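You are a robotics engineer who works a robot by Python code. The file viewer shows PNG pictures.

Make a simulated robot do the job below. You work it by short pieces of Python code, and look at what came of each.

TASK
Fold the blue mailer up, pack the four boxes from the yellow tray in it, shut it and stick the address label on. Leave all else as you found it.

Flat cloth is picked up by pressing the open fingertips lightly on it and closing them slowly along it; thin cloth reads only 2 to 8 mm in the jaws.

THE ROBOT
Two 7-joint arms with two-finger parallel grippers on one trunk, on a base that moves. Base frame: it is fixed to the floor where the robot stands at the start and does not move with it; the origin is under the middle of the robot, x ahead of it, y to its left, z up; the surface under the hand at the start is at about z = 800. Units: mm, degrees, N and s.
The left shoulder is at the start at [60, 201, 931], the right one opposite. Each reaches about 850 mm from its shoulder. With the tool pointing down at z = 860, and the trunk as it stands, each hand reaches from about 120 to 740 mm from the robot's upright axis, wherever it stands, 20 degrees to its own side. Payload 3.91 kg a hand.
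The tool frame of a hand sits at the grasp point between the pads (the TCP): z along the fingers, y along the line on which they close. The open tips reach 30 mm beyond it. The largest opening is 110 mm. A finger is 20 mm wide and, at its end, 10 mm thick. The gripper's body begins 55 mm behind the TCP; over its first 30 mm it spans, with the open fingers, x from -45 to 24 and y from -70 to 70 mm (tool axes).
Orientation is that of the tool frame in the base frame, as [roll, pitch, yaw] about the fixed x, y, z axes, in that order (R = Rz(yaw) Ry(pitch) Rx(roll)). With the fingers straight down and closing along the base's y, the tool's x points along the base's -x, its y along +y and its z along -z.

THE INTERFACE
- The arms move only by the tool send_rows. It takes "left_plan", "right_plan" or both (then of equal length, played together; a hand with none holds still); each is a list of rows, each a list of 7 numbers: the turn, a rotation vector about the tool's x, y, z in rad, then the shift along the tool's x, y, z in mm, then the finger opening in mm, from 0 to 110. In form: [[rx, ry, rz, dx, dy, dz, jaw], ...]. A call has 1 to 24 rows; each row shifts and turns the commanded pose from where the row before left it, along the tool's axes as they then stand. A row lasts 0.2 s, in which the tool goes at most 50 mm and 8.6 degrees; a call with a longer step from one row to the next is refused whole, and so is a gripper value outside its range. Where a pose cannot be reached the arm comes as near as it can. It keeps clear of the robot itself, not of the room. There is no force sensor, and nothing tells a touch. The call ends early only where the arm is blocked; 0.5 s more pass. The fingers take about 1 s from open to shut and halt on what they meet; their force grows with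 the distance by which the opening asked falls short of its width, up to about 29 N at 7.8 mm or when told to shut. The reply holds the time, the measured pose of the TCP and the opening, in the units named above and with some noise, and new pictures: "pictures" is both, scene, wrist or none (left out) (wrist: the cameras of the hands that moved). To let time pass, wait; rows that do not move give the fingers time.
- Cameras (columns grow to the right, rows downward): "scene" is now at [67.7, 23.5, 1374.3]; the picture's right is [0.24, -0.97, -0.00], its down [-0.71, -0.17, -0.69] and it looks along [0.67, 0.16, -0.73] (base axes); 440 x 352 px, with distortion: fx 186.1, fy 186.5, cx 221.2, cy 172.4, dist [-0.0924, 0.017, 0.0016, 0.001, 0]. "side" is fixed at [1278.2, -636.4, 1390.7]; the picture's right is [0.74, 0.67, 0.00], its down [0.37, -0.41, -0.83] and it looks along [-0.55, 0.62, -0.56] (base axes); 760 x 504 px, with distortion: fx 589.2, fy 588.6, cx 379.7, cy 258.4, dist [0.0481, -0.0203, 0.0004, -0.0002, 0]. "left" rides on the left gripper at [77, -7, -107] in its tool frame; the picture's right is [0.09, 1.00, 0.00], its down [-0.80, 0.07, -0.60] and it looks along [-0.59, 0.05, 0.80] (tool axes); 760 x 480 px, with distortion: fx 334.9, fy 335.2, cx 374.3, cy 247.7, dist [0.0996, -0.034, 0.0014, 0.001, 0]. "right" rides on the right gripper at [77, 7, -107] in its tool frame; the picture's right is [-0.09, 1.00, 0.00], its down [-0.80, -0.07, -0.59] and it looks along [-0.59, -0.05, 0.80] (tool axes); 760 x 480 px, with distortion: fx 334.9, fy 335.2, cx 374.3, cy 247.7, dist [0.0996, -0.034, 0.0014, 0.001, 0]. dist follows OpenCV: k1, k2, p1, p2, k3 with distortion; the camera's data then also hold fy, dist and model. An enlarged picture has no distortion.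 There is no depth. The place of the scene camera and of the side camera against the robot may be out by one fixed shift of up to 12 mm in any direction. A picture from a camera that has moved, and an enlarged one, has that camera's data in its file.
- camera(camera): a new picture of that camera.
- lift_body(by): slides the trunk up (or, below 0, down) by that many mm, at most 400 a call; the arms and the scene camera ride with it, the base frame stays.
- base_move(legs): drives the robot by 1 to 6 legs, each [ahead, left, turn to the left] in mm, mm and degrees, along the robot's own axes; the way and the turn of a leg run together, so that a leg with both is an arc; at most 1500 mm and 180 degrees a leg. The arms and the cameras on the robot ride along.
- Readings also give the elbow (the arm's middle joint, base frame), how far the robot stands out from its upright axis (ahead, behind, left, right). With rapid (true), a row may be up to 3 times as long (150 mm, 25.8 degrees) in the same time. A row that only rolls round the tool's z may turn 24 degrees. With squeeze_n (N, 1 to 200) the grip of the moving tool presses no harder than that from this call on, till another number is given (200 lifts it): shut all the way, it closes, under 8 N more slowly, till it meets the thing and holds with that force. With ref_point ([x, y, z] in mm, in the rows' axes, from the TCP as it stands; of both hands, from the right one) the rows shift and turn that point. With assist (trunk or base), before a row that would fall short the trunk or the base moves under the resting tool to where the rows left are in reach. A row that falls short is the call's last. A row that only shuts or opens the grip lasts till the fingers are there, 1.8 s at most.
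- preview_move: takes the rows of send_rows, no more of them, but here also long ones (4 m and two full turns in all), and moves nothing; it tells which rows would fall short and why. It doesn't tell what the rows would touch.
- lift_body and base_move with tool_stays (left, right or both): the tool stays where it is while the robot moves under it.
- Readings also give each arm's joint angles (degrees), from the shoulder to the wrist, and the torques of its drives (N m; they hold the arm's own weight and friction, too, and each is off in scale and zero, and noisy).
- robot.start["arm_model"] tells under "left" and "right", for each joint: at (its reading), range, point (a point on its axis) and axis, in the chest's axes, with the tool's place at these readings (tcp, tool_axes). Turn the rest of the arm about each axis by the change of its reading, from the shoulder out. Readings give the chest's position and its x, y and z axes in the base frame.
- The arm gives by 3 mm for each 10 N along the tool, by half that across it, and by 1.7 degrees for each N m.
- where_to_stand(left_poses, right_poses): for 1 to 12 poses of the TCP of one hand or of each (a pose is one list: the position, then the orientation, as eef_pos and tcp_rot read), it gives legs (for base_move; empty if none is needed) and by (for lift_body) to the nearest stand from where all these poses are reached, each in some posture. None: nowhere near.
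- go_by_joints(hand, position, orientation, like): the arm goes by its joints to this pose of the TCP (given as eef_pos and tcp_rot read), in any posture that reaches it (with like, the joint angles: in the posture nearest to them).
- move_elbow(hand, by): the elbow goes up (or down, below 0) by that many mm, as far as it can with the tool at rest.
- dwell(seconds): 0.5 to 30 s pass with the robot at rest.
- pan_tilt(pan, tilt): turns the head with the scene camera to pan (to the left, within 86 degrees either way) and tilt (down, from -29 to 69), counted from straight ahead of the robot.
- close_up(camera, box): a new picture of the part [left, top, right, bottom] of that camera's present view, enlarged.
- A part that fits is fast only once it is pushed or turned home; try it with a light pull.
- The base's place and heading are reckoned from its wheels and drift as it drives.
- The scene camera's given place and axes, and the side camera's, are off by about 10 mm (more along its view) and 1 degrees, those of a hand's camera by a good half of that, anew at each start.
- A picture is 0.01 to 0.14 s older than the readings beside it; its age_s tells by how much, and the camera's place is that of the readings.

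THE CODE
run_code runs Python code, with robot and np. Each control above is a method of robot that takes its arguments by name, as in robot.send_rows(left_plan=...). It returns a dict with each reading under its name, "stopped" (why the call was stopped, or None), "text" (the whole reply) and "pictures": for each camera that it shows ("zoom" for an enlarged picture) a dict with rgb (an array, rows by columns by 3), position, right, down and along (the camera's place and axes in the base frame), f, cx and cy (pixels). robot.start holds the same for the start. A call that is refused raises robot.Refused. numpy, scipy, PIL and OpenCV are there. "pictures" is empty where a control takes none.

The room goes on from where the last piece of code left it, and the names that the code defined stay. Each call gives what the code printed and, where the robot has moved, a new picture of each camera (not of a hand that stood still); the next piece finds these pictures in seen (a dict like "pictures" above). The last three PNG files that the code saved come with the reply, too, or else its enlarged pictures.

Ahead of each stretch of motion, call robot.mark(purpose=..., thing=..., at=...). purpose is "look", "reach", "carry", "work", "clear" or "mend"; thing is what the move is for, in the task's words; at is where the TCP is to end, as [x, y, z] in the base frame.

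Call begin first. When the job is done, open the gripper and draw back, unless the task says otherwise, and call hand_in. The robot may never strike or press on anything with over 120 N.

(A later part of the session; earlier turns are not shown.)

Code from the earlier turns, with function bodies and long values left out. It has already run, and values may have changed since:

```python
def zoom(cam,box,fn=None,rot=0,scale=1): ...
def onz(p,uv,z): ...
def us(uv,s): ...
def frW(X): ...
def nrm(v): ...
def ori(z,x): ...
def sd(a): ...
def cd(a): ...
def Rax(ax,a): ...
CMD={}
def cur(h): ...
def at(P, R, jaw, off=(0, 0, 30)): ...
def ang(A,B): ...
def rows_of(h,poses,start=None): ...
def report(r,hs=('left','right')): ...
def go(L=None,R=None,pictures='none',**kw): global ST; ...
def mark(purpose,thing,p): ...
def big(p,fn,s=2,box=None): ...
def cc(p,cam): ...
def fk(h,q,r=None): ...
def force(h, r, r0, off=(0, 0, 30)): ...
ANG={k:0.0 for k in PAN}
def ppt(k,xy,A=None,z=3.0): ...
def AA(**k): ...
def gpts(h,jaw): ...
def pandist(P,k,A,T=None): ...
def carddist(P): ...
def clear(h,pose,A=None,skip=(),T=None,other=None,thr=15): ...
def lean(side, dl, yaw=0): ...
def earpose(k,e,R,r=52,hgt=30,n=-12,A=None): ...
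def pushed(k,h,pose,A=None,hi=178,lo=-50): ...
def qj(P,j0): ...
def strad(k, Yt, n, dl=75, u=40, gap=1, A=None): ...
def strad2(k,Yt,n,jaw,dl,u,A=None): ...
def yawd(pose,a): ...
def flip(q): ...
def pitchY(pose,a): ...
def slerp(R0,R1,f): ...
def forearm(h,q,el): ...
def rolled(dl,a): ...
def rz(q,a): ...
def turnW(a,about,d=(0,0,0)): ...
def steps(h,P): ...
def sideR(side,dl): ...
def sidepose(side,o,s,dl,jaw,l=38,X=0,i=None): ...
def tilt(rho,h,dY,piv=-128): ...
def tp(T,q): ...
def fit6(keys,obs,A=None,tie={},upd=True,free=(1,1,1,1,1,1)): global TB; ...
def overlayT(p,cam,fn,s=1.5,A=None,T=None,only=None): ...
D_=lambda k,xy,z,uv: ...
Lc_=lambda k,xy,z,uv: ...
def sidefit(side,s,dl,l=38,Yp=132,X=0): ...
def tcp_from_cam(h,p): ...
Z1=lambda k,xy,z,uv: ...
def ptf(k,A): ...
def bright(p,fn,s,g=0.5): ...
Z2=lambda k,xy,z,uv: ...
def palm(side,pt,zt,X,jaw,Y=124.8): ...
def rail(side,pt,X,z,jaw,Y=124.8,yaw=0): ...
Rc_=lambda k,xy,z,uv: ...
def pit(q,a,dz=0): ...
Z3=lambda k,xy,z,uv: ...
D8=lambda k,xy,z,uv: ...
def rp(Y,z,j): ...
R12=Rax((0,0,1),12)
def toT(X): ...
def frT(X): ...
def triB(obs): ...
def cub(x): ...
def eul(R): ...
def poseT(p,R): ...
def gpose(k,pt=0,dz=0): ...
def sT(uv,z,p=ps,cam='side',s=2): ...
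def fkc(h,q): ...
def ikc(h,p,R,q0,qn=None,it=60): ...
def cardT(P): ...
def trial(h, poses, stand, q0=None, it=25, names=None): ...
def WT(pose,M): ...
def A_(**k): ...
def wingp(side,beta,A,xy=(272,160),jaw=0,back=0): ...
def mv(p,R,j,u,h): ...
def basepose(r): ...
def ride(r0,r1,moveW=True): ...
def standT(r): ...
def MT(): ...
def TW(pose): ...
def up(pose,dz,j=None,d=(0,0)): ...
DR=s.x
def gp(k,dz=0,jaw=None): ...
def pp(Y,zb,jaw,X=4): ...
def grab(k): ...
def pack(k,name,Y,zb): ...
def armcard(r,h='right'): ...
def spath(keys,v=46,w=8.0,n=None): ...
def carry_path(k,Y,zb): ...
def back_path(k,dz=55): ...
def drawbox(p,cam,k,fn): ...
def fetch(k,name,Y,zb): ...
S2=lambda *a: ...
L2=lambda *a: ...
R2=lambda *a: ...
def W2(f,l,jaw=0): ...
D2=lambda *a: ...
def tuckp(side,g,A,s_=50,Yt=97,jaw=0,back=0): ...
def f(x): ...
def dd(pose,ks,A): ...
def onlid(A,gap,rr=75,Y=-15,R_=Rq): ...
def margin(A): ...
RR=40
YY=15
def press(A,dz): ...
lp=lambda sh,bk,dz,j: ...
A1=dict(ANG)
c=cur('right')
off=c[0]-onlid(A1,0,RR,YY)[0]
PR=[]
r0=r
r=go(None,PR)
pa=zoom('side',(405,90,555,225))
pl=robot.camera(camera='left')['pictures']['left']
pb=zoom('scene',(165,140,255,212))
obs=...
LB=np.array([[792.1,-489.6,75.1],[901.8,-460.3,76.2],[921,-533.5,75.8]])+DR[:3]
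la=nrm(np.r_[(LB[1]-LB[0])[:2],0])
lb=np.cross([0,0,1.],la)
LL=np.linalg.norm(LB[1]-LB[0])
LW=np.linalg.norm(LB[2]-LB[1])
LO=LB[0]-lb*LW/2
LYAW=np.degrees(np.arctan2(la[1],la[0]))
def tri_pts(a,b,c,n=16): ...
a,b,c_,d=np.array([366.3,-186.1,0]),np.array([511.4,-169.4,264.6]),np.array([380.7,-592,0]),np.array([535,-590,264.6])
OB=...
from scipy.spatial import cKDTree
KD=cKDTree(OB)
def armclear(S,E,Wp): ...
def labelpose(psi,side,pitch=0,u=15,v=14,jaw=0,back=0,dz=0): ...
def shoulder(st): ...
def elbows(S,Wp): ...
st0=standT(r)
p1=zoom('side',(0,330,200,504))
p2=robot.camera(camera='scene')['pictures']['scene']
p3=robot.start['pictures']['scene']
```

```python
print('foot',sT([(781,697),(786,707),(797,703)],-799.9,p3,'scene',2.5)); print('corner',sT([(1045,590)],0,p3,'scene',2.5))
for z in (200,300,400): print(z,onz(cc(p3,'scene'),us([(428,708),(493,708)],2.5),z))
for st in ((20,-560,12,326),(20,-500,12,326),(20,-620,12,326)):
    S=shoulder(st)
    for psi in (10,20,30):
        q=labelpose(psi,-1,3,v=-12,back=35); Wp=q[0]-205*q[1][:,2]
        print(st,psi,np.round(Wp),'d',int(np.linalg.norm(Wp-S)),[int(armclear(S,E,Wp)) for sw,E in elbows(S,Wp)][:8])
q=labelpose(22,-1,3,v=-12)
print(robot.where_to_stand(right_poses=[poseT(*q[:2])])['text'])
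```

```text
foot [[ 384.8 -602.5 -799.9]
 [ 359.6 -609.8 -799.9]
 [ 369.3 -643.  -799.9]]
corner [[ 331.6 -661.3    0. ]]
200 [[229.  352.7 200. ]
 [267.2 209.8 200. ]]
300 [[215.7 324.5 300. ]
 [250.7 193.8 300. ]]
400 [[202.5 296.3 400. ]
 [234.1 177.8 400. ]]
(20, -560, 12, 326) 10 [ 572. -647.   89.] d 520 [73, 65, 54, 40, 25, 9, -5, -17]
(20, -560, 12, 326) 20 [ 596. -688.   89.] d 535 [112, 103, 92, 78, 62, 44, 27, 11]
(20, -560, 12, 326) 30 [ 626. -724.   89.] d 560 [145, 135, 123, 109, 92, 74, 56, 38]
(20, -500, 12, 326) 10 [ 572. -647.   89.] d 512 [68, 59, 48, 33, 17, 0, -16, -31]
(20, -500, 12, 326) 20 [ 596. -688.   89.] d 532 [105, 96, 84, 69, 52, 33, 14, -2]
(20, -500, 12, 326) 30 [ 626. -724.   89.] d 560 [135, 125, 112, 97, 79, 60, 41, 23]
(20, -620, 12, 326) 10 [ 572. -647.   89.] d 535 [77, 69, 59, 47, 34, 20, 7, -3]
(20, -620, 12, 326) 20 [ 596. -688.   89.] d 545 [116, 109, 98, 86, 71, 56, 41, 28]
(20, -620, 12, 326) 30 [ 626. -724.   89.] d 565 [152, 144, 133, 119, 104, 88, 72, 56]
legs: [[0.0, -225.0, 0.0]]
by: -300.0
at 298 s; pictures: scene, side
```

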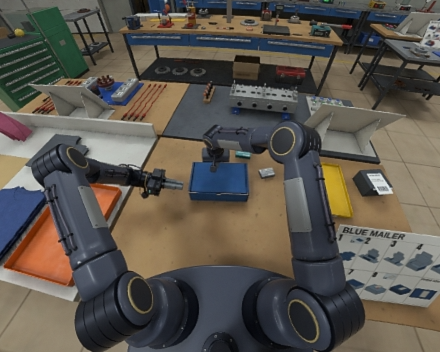

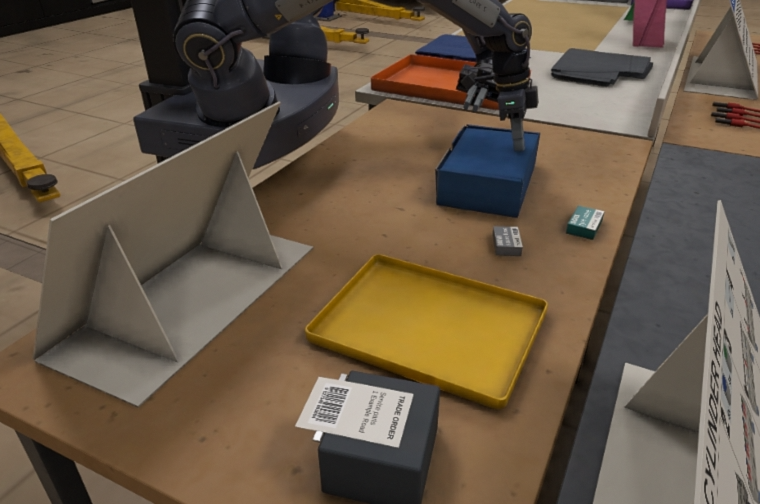

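```python
FS=(25,-480,0)
def toRob(pose,st): Q=Rax((0,0,1),st[2]); return (Q.T@(pose[0]-[st[0],st[1],0]),Q.T@pose[1],pose[2])
def frRob(pose,st): Q=Rax((0,0,1),st[2]); return (Q@pose[0]+[st[0],st[1],0],Q@pose[1],pose[2])
PSI=24
st0=standT(r)
pre=toRob(labelpose(PSI,-1,3,v=-12,jaw=30,back=40),FS); print(pre[0])
trR=TW(frRob((np.array([640,-105,350.]),pre[1],30.),st0)); print(trR[0])
c=cur('right')
k1=(np.array([44,16,135.]),c[1],0.)
k2=(np.array([55,-30,255.]),slerp(c[1],trR[1],0.4),12.)
PR=qj(spath([c,k1,k2,trR],v=40),0)
cl=cur('left')
RL=ori((0,-cd(45),-sd(45)),(0,sd(45),-cd(45)))
trL=(np.array([-95,215,360.]),RL,0.)
PL=spath([cl,trL],n=len(PR)); PL=[(a,b,0. if i>3 else 9.) for i,(a,b,j) in enumerate(PL)]
print(len(PR),len(PL),steps('right',PR),steps('left',PL),ang(c[1],trR[1]))
for i in range(0,len(PR),2): print(i,PR[i][0],clear('right',PR[i],other=PL[min(i,len(PL)-1)],thr=30)[:2])
print(robot.preview_move(left_plan=rows_of('left',PL),right_plan=rows_of('right',PR))['text'])
q=trial('right',[WT(x,MT()) for x in PR[::2]+PR[-1:]],st0,q0=r['right_joint angles'],it=12)
print('--'); q=trial('right',[frRob((np.array([640,-105,350.])*(1-u)+pre[0]*u,pre[1],0),FS) for u in (0,.33,.66,1)]+[labelpose(PSI,-1,3,v=-12)],FS+(326,),q0=q,it=12)
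```

```text
[737.6 -97.1  78.3]
[  83.9 -108.5  350. ]
22 22 (np.float64(6.9), np.float64(25.1)) (np.float64(1.7), np.float64(11.7)) 135.78019097209014
0 [ 43.6  15.7 119. ] [(10.4, 'f+', 'lid'), (10.4, 'f-', 'lid')]
2 [ 45.3  13.4 165. ] []
4 [ 47.8   2.9 199.4] []
6 [ 50.8 -11.9 226.7] []
8 [ 54.1 -26.7 249.6] []
10 [ 57.7 -39.3 270.8] []
12 [ 61.8 -52.  290.8] []
14 [ 66.4 -65.  309.2] []
16 [ 71.5 -78.3 325.3] []
18 [ 76.9 -92.  338.6] []
20 [  82.5 -105.3  348.2] []
every row is in reach
r 0 q [-18  68   9  65 -41  51  46] err 0 0 elbow [569  32 478] wrist [732 245 320] card 158
r 1 q [-21  62   7  70 -46  49  45] err 0 0 elbow [549  28 513] wrist [712 245 360] card 168
r 2 q [-24  56   3  77 -55  44  44] err 0 0 elbow [527  20 544] wrist [686 234 381] card 176
r 3 q [-27  51  -1  85 -66  37  46] err 0 0 elbow [506  12 569] wrist [664 213 391] card 182
r 4 q [-30  47  -7  92 -83  29  52] err 0 0 elbow [486   5 587] wrist [647 187 392] card 186
r 5 q [ -30   43  -10   98 -110   25   67] err 0 0 elbow [476  -9 598] wrist [637 159 390] card 187
r 6 q [ -19   40    1  103 -136   29   74] err 0 0 elbow [490 -55 595] wrist [633 127 386] card 181
r 7 q [   0   39   20  106 -155   34   68] err 0 0 elbow [ 513 -118  573] wrist [638  92 380] card 165
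r 8 q [  26   48   49  106 -164   34   44] err 2 1 elbow [ 543 -205  504] wrist [651  56 373] card 124
r 9 q [  43   67   75  104 -158   28    0] err 0 0 elbow [ 558 -270  378] wrist [672  20 367] card 46
r 10 q [  48   74   83  100 -142   16  -35] err 0 0 elbow [ 550 -285  331] wrist [699 -13 362] card 8
r 11 q [  49   75   84   98 -131   13  -49] err 0 0 elbow [ 549 -287  322] wrist [706 -20 361] card 0
--
r 0 q [  49   80   88   98 -124   17  -60] err 0 0 elbow [ 300 -939  297] wrist [ 506 -714  361] card 48
r 1 q [  49   90   82   90 -125    9  -70] err 0 0 elbow [ 308 -919  241] wrist [ 538 -711  271] card 11
r 2 q [  44   92   68   77 -113   -7  -81] err 0 0 elbow [ 328 -897  236] wrist [ 570 -708  181] card 51
r 3 q [  31   93   44   57 -104  -29  -74] err 0 0 elbow [ 372 -840  249] wrist [ 603 -706   89] card 74
r 4 q [ 21  94  33  45 -96 -34 -68] err 0 0 elbow [ 399 -786  262] wrist [ 634 -681   87] card 48
at 298 s; pictures: scene, side
```

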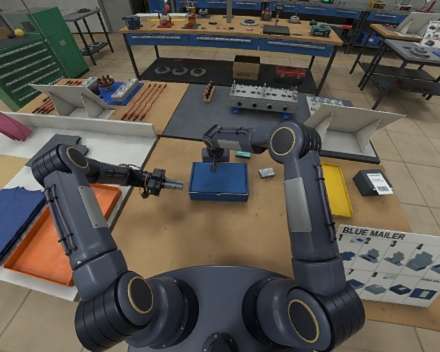

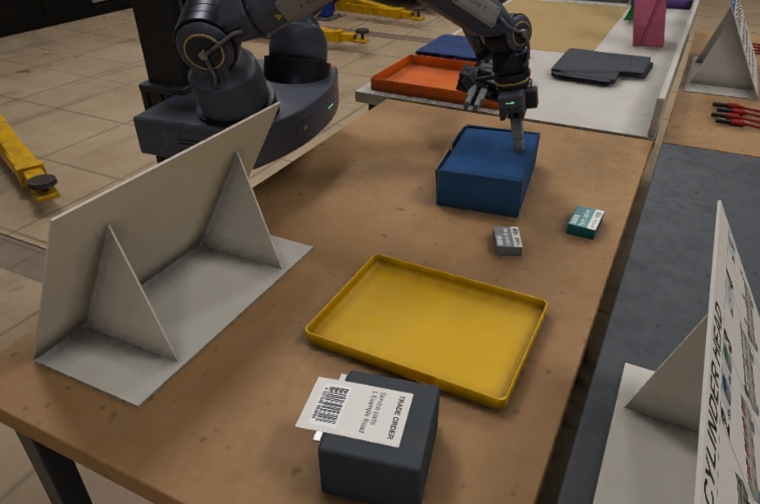

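```python
Rfin=trR[1]
trR=TW(frRob((np.array([560,-150,365.]),np.eye(3),20.),st0)); trR=(trR[0],slerp(c[1],Rfin,0.33),20.)
k1=(np.array([44,16,135.]),c[1],0.)
k2=(np.array([35,-40,265.]),slerp(c[1],trR[1],0.5),10.)
PR=qj(spath([c,k1,k2,trR],v=42),0)
PL=spath([cl,trL],n=len(PR)); PL=[(a,b,0. if i>2 else 9.) for i,(a,b,j) in enumerate(PL)]
print(len(PR),len(PL),steps('right',PR),steps('left',PL))
t=robot.preview_move(left_plan=rows_of('left',PL),right_plan=rows_of('right',PR))['text']; print(t)
if 'every row' in t:
    mark('clear','blue mailer: lift off the shut lid',PR[-1][0])
    r=go(PL,PR); print(toT(r['right_elbow']),toT(r['left_elbow']),armcard(r))
    pa=zoom('side',(405,90,555,225)); bright(pa,'a.png',2,0.6)
    pb=zoom('scene',(165,140,255,212)); bright(pb,'c.png',2.5,0.6)
```

```text
10 10 (np.float64(6.0), np.float64(39.9)) (np.float64(3.9), np.float64(27.7))
every row is in reach
left tcp [-96.8 213.4 360.6] err [-1.8 -1.6  0.6] rot err [-0.   0.1 -0. ] jaw 0.0 q [   6   22   -9   84 -153  -83   68] tau [ -4.5 -12.1   1.7  -5.    0.7  -0.1   0.1]
right tcp [   5.5 -157.3  366.1] err [ 0.2 -1.4  1.1] rot err [-0.1 -0.1  0.3] jaw 19.4 q [ -8  20  13 100 -62  39  20] tau [-4.  -9.3  2.6 -7.  -0.4 -0.3  0.2]
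t 300.7 chest z 1124.8 stopped None
[ 414.4 -144.   630.7] [300.4 462.5 616.4] 189
at 301 s; pictures: scene, right, left, side, a.png, c.png
```

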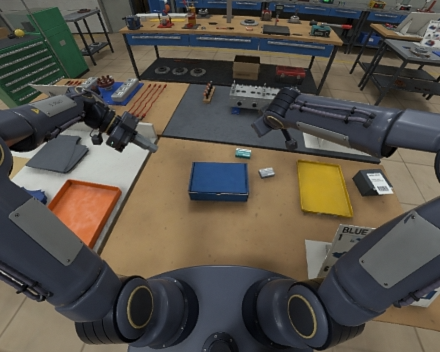

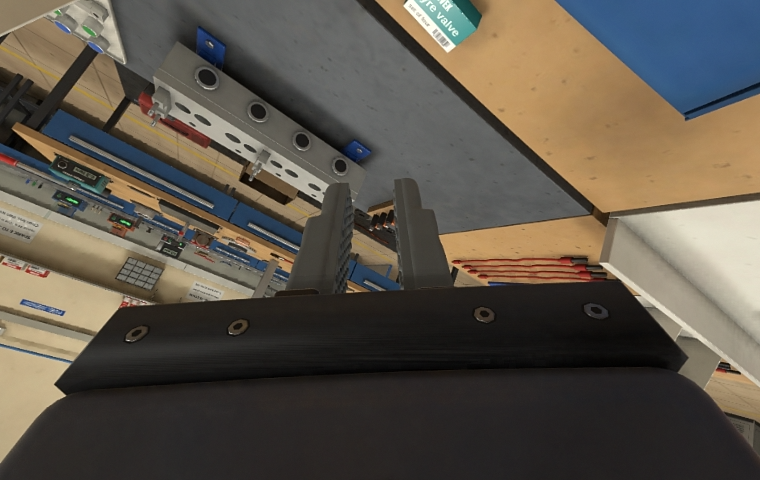

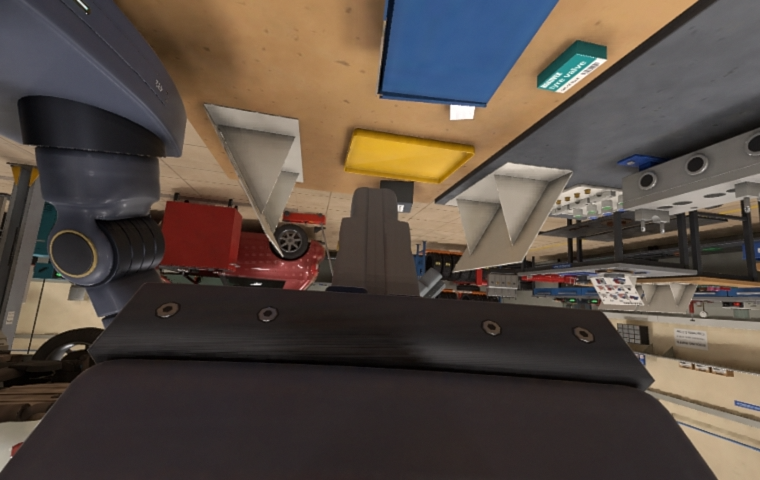

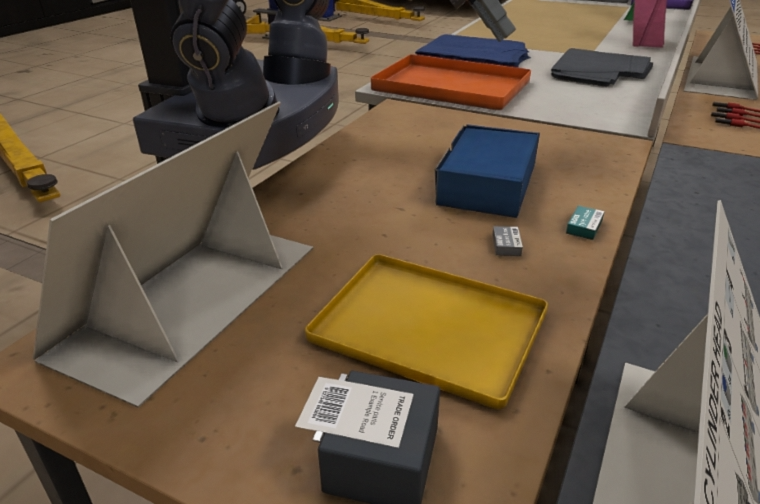

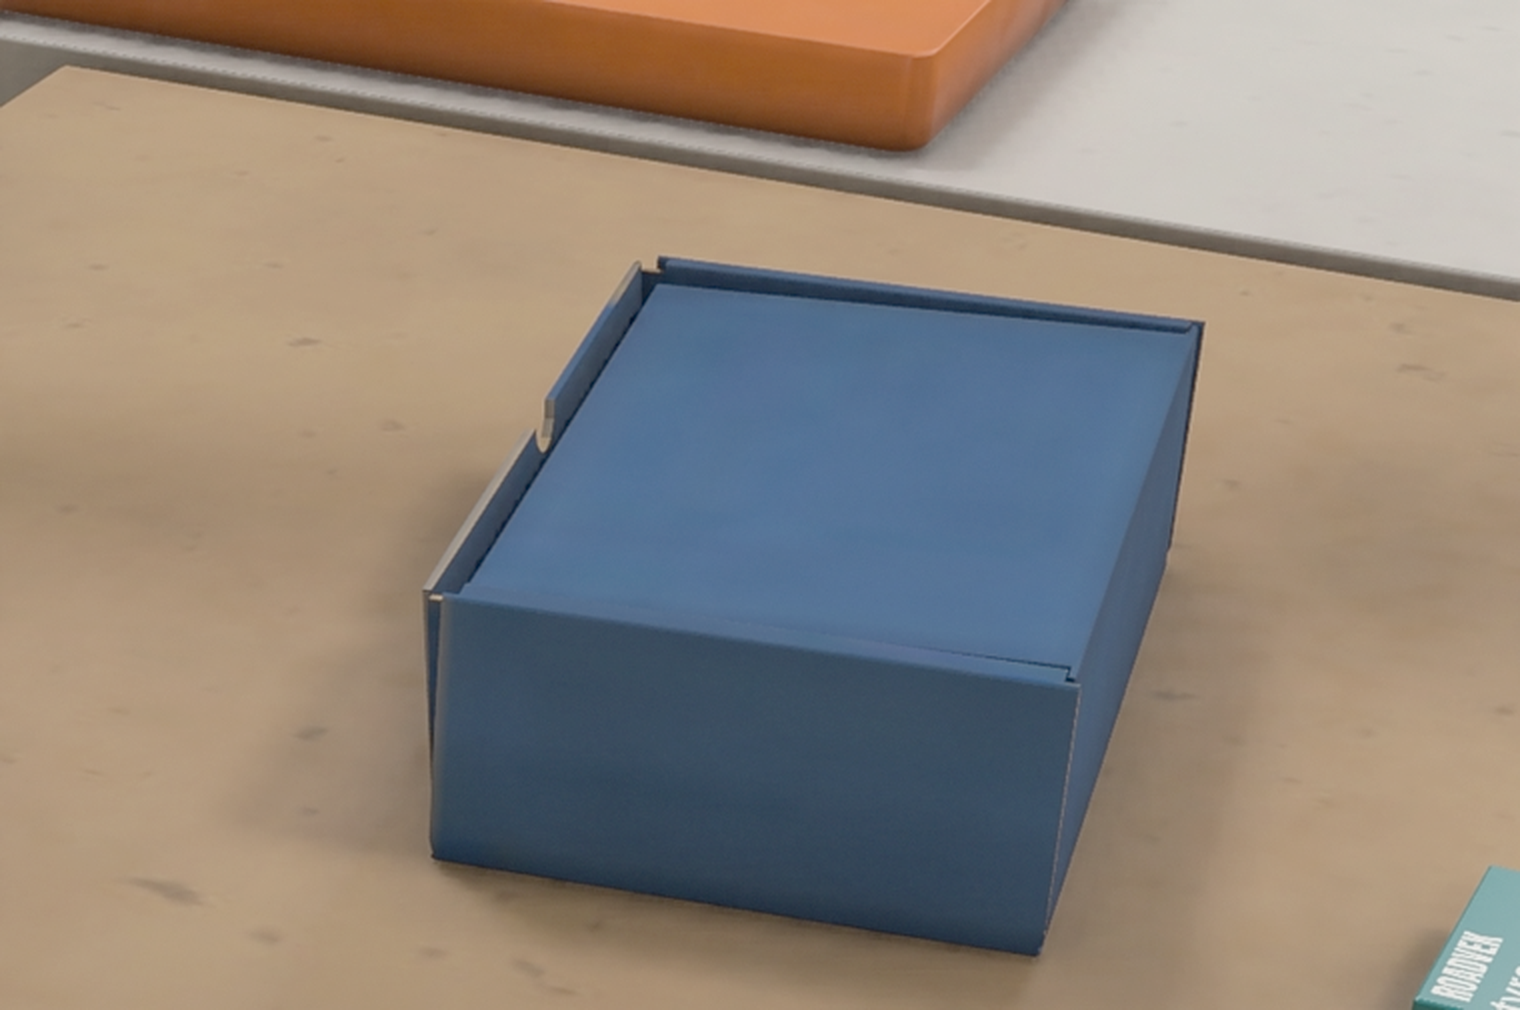

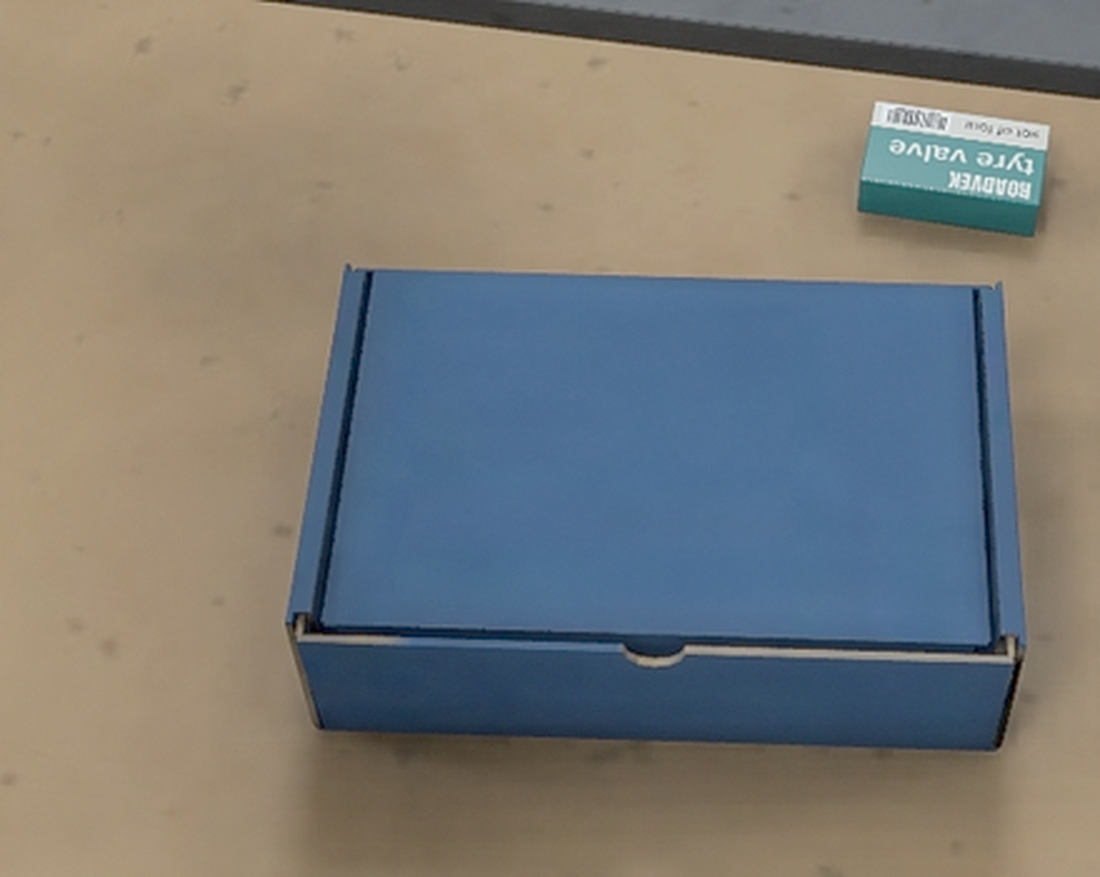

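```python
def ride2(r0,r1):
    # carry the commanded poses along with the base, by the chest's pose
    s0,s1=standT(r0),standT(r1)
    for h in CMD:
        p_,R_,j_=CMD[h]; q=frRob(toRob((toT(p_),R12.T@R_,j_),s0),s1); CMD[h]=(frT(q[0]),R12@q[1],j_)
robot.mark(purpose='reach',thing='address label on its dispenser',at=[round(float(a),1) for a in frT([585,-630,365])])
r0=r
r=robot.base_move(legs=[[-202,-381,-11.8],[0,-190,0]]); ST=r; print(r['stopped'],standT(r)); ride2(r0,r); report(r)
pb=zoom('scene',(170,110,290,206)); big(pb,'a.png',2.5)
pa=zoom('side',(270,350,480,490)); big(pa,'b.png',2)
```

```text
None (np.float64(26.531700160777643), np.float64(-467.7374358404281), np.float64(-0.17094758469683669), np.float64(323.59999999999997))
left tcp [-314.5 -429.2  359.9] err [ 0.4 -1.  -0.1] rot err [-0.1  0.1  0.1] jaw 0.0 q [   6   22   -9   84 -153  -83   68] tau [ -4.1 -12.4   2.   -5.2   0.7  -0.2   0.1]
right tcp [-292.7 -810.8  365.9] err [1.1 1.2 0.9] rot err [-0.2 -0.1  0.2] jaw 19.4 q [ -8  20  13 100 -62  39  20] tau [-3.2 -9.6  2.9 -6.4 -0.4 -0.4  0.1]
t 304.8 chest z 1123.5 stopped None
at 305 s; pictures: scene, right, left, side, a.png, b.png
```

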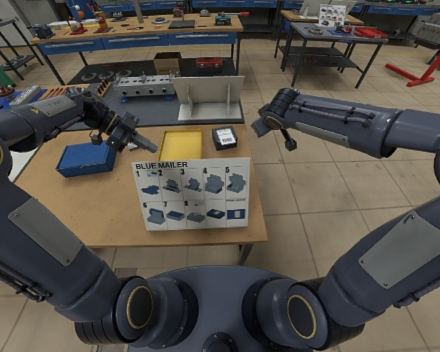

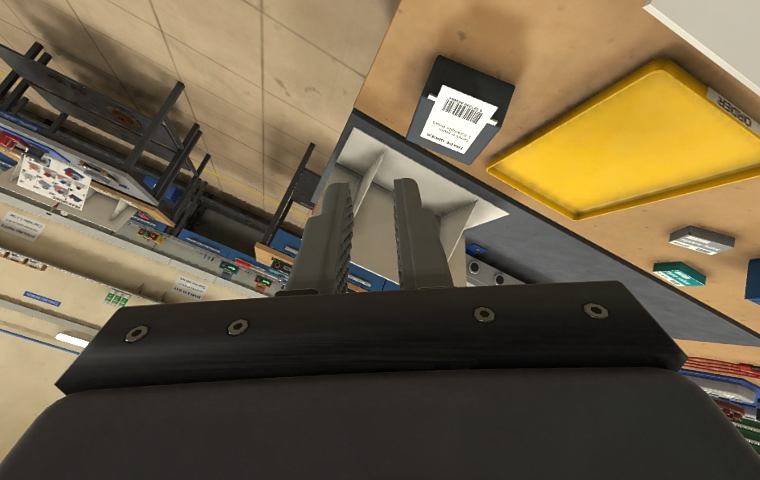

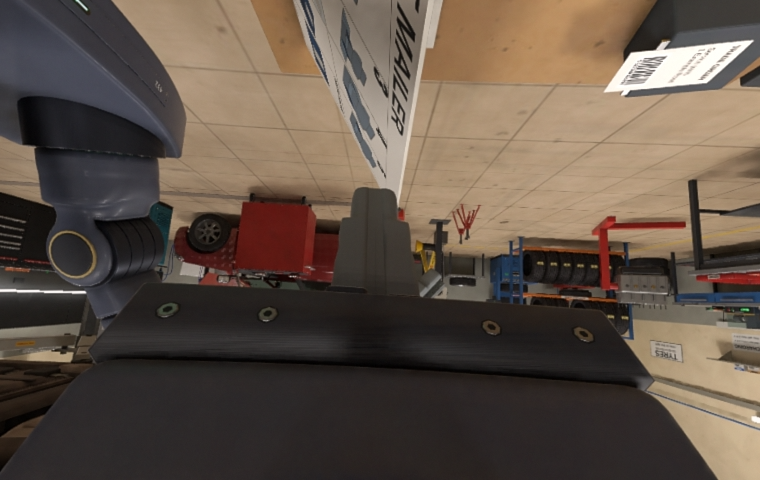

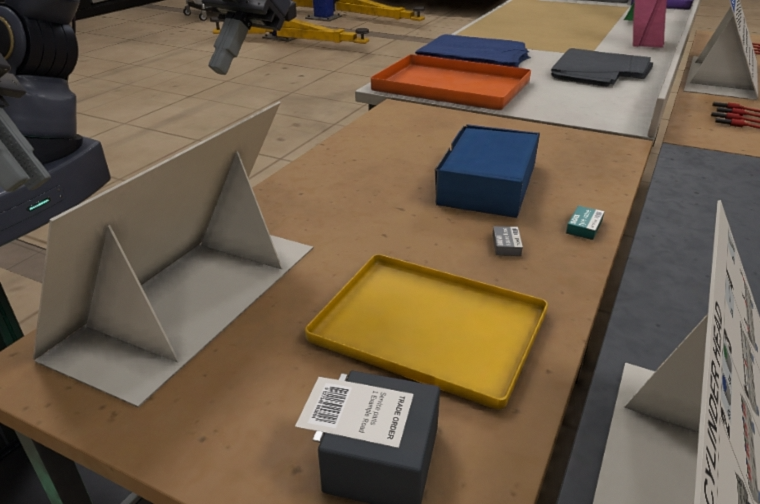

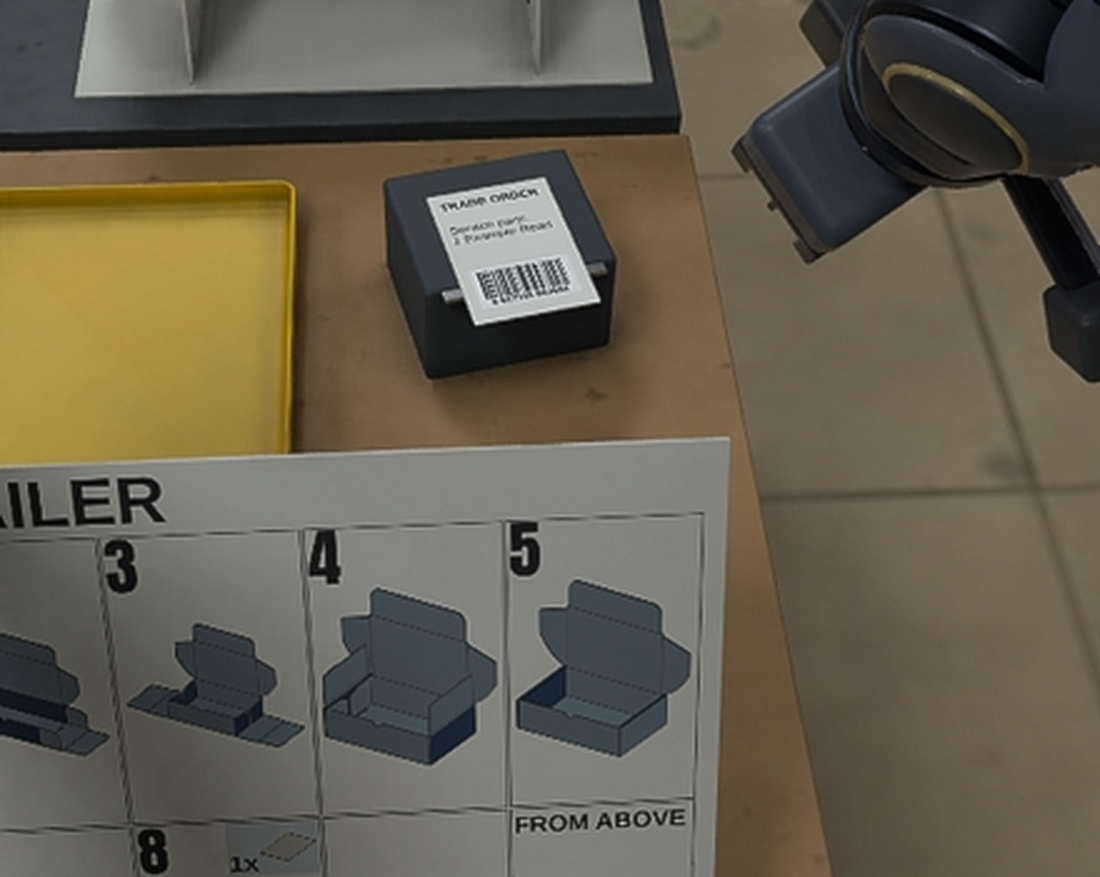

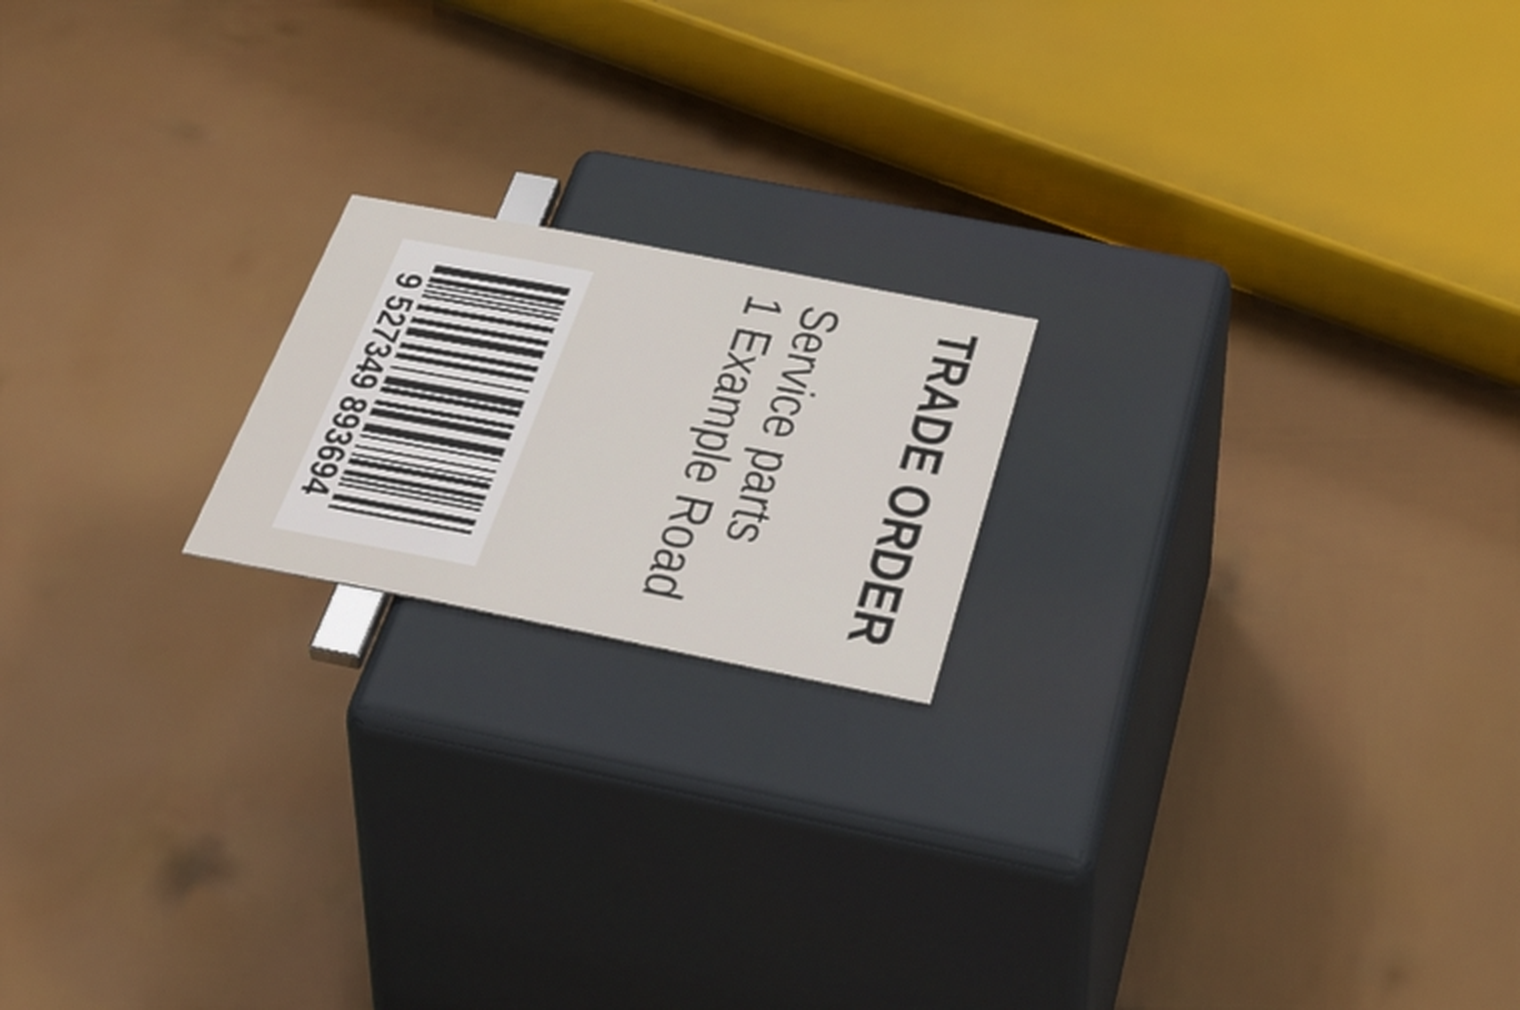

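```python
p1=zoom('right',(390,45,540,175)); big(p1,'a.png',1.5)
p2=zoom('left',(590,10,760,120)); big(p2,'b.png',1.5)
pl=robot.camera(camera='left')['pictures']['left']
```

```text
at 305 s; pictures: a.png, b.png
```

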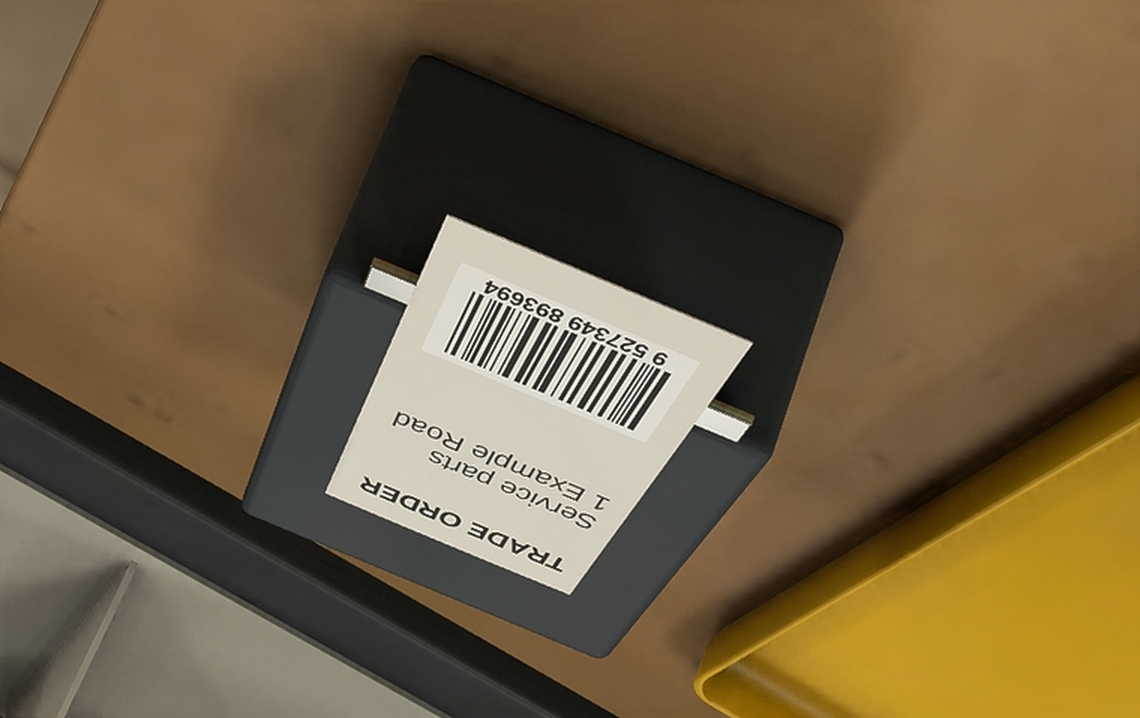

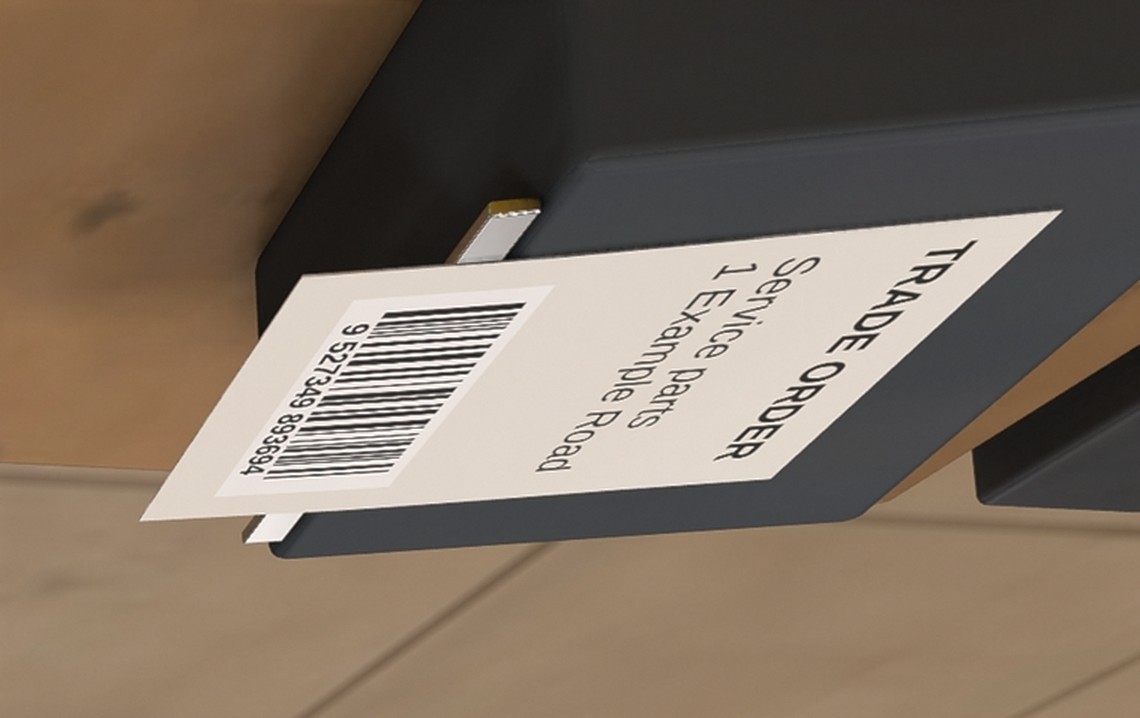

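```python
pts={'nl':[(474,325),(752,342),(303,275)],'fl':[(427,197),(571,594),(1062,210)],'fr':[(546,177),(326,493),(772,479)],'nr':[(600,302),(448,215),(140,521)],'bar_l':[(444,295),(753,422),(491,212)],'bar_r':[(607,267),(371,264),(249,542)]}
LP={}
for k,(a,b,c_) in pts.items():
    X,e=triB([(pb,'scene',2.5,a),(p1,'right',1.5,b),(p2,'left',1.5,c_)]); LP[k]=toT(X); print(k,LP[k],e)
print('card corner',sT([(729,437)],264,pb,'scene',2.5))
la=nrm(np.r_[((LP['fl']+LP['fr']-LP['nl']-LP['nr'])/2)[:2],0]); lb=np.cross([0,0,1.],la); LO=(LP['nl']+LP['nr'])/2; LYAW=np.degrees(np.arctan2(la[1],la[0]))
print(LO,LYAW,[(k,round(float((v-LO)@la),1),round(float((v-LO)@lb),1)) for k,v in LP.items()])
```

```text
nl [ 792.5 -477.1   72. ] [1.8 1.4 0.7]
fl [ 903.  -448.    72.7] [1.5 1.1 0.6]
fr [ 922.9 -521.8   72.6] [1.1 0.9 0.5]
nr [ 811.7 -550.6   72.4] [1.6 1.3 0.8]
bar_l [ 813.5 -459.4   72.4] [3.  1.8 1.4]
bar_r [ 839.9 -556.2   71.9] [2.  1.8 0.5]
card corner [[ 533.8 -573.6  264. ]]
[ 802.1 -513.9   72.2] 14.6275383254499 [('nl', -0.0, 38.0), ('fl', 114.3, 38.2), ('fr', 114.9, -38.2), ('nr', 0.0, -38.0), ('bar_l', 24.8, 49.8), ('bar_r', 25.9, -50.5)]
at 305 s; pictures: none, as the robot has not moved
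```

```python
OB2=OB+[2.5,14,0]; KD=cKDTree(OB2)
LO[2]=73.0
def curT(h): p_,R_,j_=CMD[h]; return (toT(p_),R12.T@R_,j_)
def gripT(h,q): return np.vstack([Q@q[1].T+q[0] for Q in gpts(h,q[2]).values()])
st=standT(r); c=curT('right')
pre=labelpose(PSI,-1,3,u=16,v=-10,jaw=30,back=42)
k1=(np.array([690,-625,290.]),slerp(c[1],pre[1],0.5),26.)
k2=(pre[0]+[-8,-8,70],slerp(c[1],pre[1],0.9),30.)
PT_=qj(spath([c,k1,k2,pre],v=40),c[2]); print(len(PT_))
S=shoulder(st)
for i,q in enumerate(PT_):
    G=gripT('right',q); Wp=q[0]-205*q[1][:,2]
    print(i,np.round(q[0]),'grip-card %.0f'%KD.query(G)[0].min(),'low %.0f'%G[:,2].min(),'wrist',np.round(Wp),[int(armclear(S,E,Wp)) for sw,E in elbows(S,Wp)][:7])
PR=[TW(q) for q in PT_]; print(steps('right',PR))
print(robot.preview_move(right_plan=rows_of('right',PR+[TW(labelpose(PSI,-1,3,u=16,v=-10,jaw=30))]))['text'])
```

```text
15
0 [ 594. -621.  363.] grip-card 98 low 328 wrist [ 452. -615.  511.] [213, 213, 213, 213, 213, 213, 213]
1 [ 610. -623.  358.] grip-card 88 low 323 wrist [ 458. -621.  495.] [197, 197, 197, 197, 197, 197, 197]
2 [ 627. -624.  349.] grip-card 75 low 314 wrist [ 464. -629.  474.] [177, 177, 177, 177, 177, 177, 177]
3 [ 643. -624.  337.] grip-card 66 low 302 wrist [ 472. -637.  450.] [155, 155, 155, 155, 155, 155, 155]
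4 [ 659. -625.  324.] grip-card 63 low 289 wrist [ 481. -647.  424.] [132, 132, 132, 132, 132, 132, 132]
5 [ 674. -625.  308.] grip-card 57 low 273 wrist [ 491. -657.  396.] [110, 110, 110, 110, 110, 110, 110]
6 [ 688. -625.  292.] grip-card 47 low 251 wrist [ 502. -668.  367.] [92, 92, 92, 92, 92, 92, 92]
7 [ 703. -622.  273.] grip-card 50 low 227 wrist [ 516. -677.  336.] [76, 76, 76, 76, 76, 76, 76]
8 [ 718. -612.  249.] grip-card 59 low 198 wrist [ 531. -680.  300.] [60, 60, 60, 60, 60, 60, 60]
9 [ 732. -598.  220.] grip-card 53 low 166 wrist [ 548. -679.  261.] [54, 54, 54, 54, 54, 54, 54]
10 [ 745. -585.  189.] grip-card 62 low 132 wrist [ 565. -679.  220.] [63, 63, 63, 63, 61, 53, 44]
11 [ 754. -575.  157.] grip-card 82 low 99 wrist [ 580. -681.  180.] [83, 83, 79, 71, 61, 50, 38]
12 [ 759. -569.  125.] grip-card 105 low 66 wrist [ 592. -686.  142.] [101, 94, 86, 76, 63, 50, 36]
13 [ 763. -566.   93.] grip-card 126 low 34 wrist [ 600. -690.  106.] [109, 101, 91, 79, 65, 50, 35]
14 [ 764. -564.   77.] grip-card 137 low 18 wrist [ 604. -692.   87.] [112, 104, 93, 81, 66, 51, 36]
(np.float64(7.0), np.float64(36.0))
every row is in reach
at 305 s; pictures: scene, side
```

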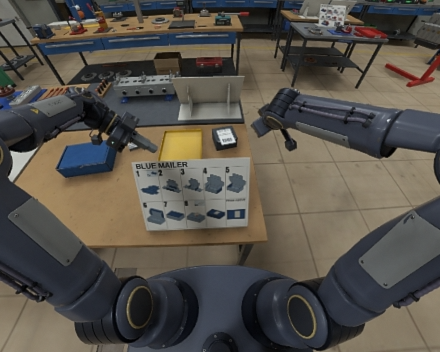

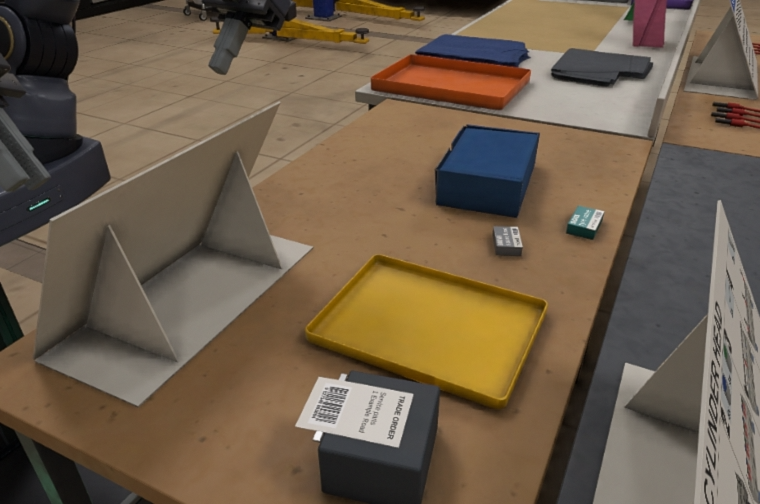

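```python
k1=(np.array([695,-648,290.]),slerp(c[1],pre[1],0.5),26.)
k2=(pre[0]+[-8,-18,70],slerp(c[1],pre[1],0.9),30.)
PT_=qj(spath([c,k1,k2,pre],v=40),c[2]); PR=[TW(q) for q in PT_]
def armT(r,h='right'):
    pts=toT(frW(fk(h,r[h+'_joint angles'],r)[0])); return pts[1],pts[3],pts[5]
mark('reach','address label on its dispenser',PR[-1][0])
r=go(None,PR[:11]); S,E,Wp=armT(r); sw=min(elbows(S,Wp),key=lambda x:np.linalg.norm(x[1]-E))[0]; print(E,Wp,'swivel',sw,armclear(S,E,Wp))
if sw<=0 and not r['stopped']:
    r=go(None,PR[11:]); S,E,Wp=armT(r); print(E,Wp,armclear(S,E,Wp))
pr=robot.camera(camera='right')['pictures']['right']; bright(pr,'a.png',2,0.7)
pa=zoom('side',(180,330,480,504)); big(pa,'b.png',2)
```

```text
left tcp [-314.4 -428.8  359.9] err [ 0.5 -0.6 -0.1] rot err [-0.1  0.1  0.1] jaw 0.0 q [   6   22   -9   84 -153  -83   68] tau [ -4.1 -11.9   1.9  -5.3   0.7  -0.2   0. ]
right tcp [-132.8 -818.6  189.1] err [0.3 1.2 1.6] rot err [-0.2  0.1  0.1] jaw 26.7 q [  45   92   76   82 -162   13  -21] tau [ -5.8 -14.2   7.7   1.6  -0.3  -0.5   0.1]
t 308.2 chest z 1123.0 stopped None
[ 322.3 -890.2  228.1] [ 565.2 -694.7  219.7] swivel -40 78.82790790190236
left tcp [-314.5 -428.6  359.9] err [ 0.4 -0.4 -0.1] rot err [-0.1  0.1  0.1] jaw 0.0 q [   6   22   -9   84 -153  -83   68] tau [ -4.2 -12.    2.   -5.2   0.7  -0.2   0. ]
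right tcp [-109.5 -788.2   78.4] err [-0.4 -0.3  1.6] rot err [-0.3  0.3  0.3] jaw 30.0 q [  39  105   71   58 -154  -16  -50] tau [ -5.8 -15.3   5.8   3.    0.2  -0.8   0.2]
t 310.1 chest z 1124.8 stopped None
[ 338.1 -834.2  173.2] [ 603.  -691.9   90.3] 128.13219985763212
at 310 s; pictures: scene, right, side, a.png, b.png
```

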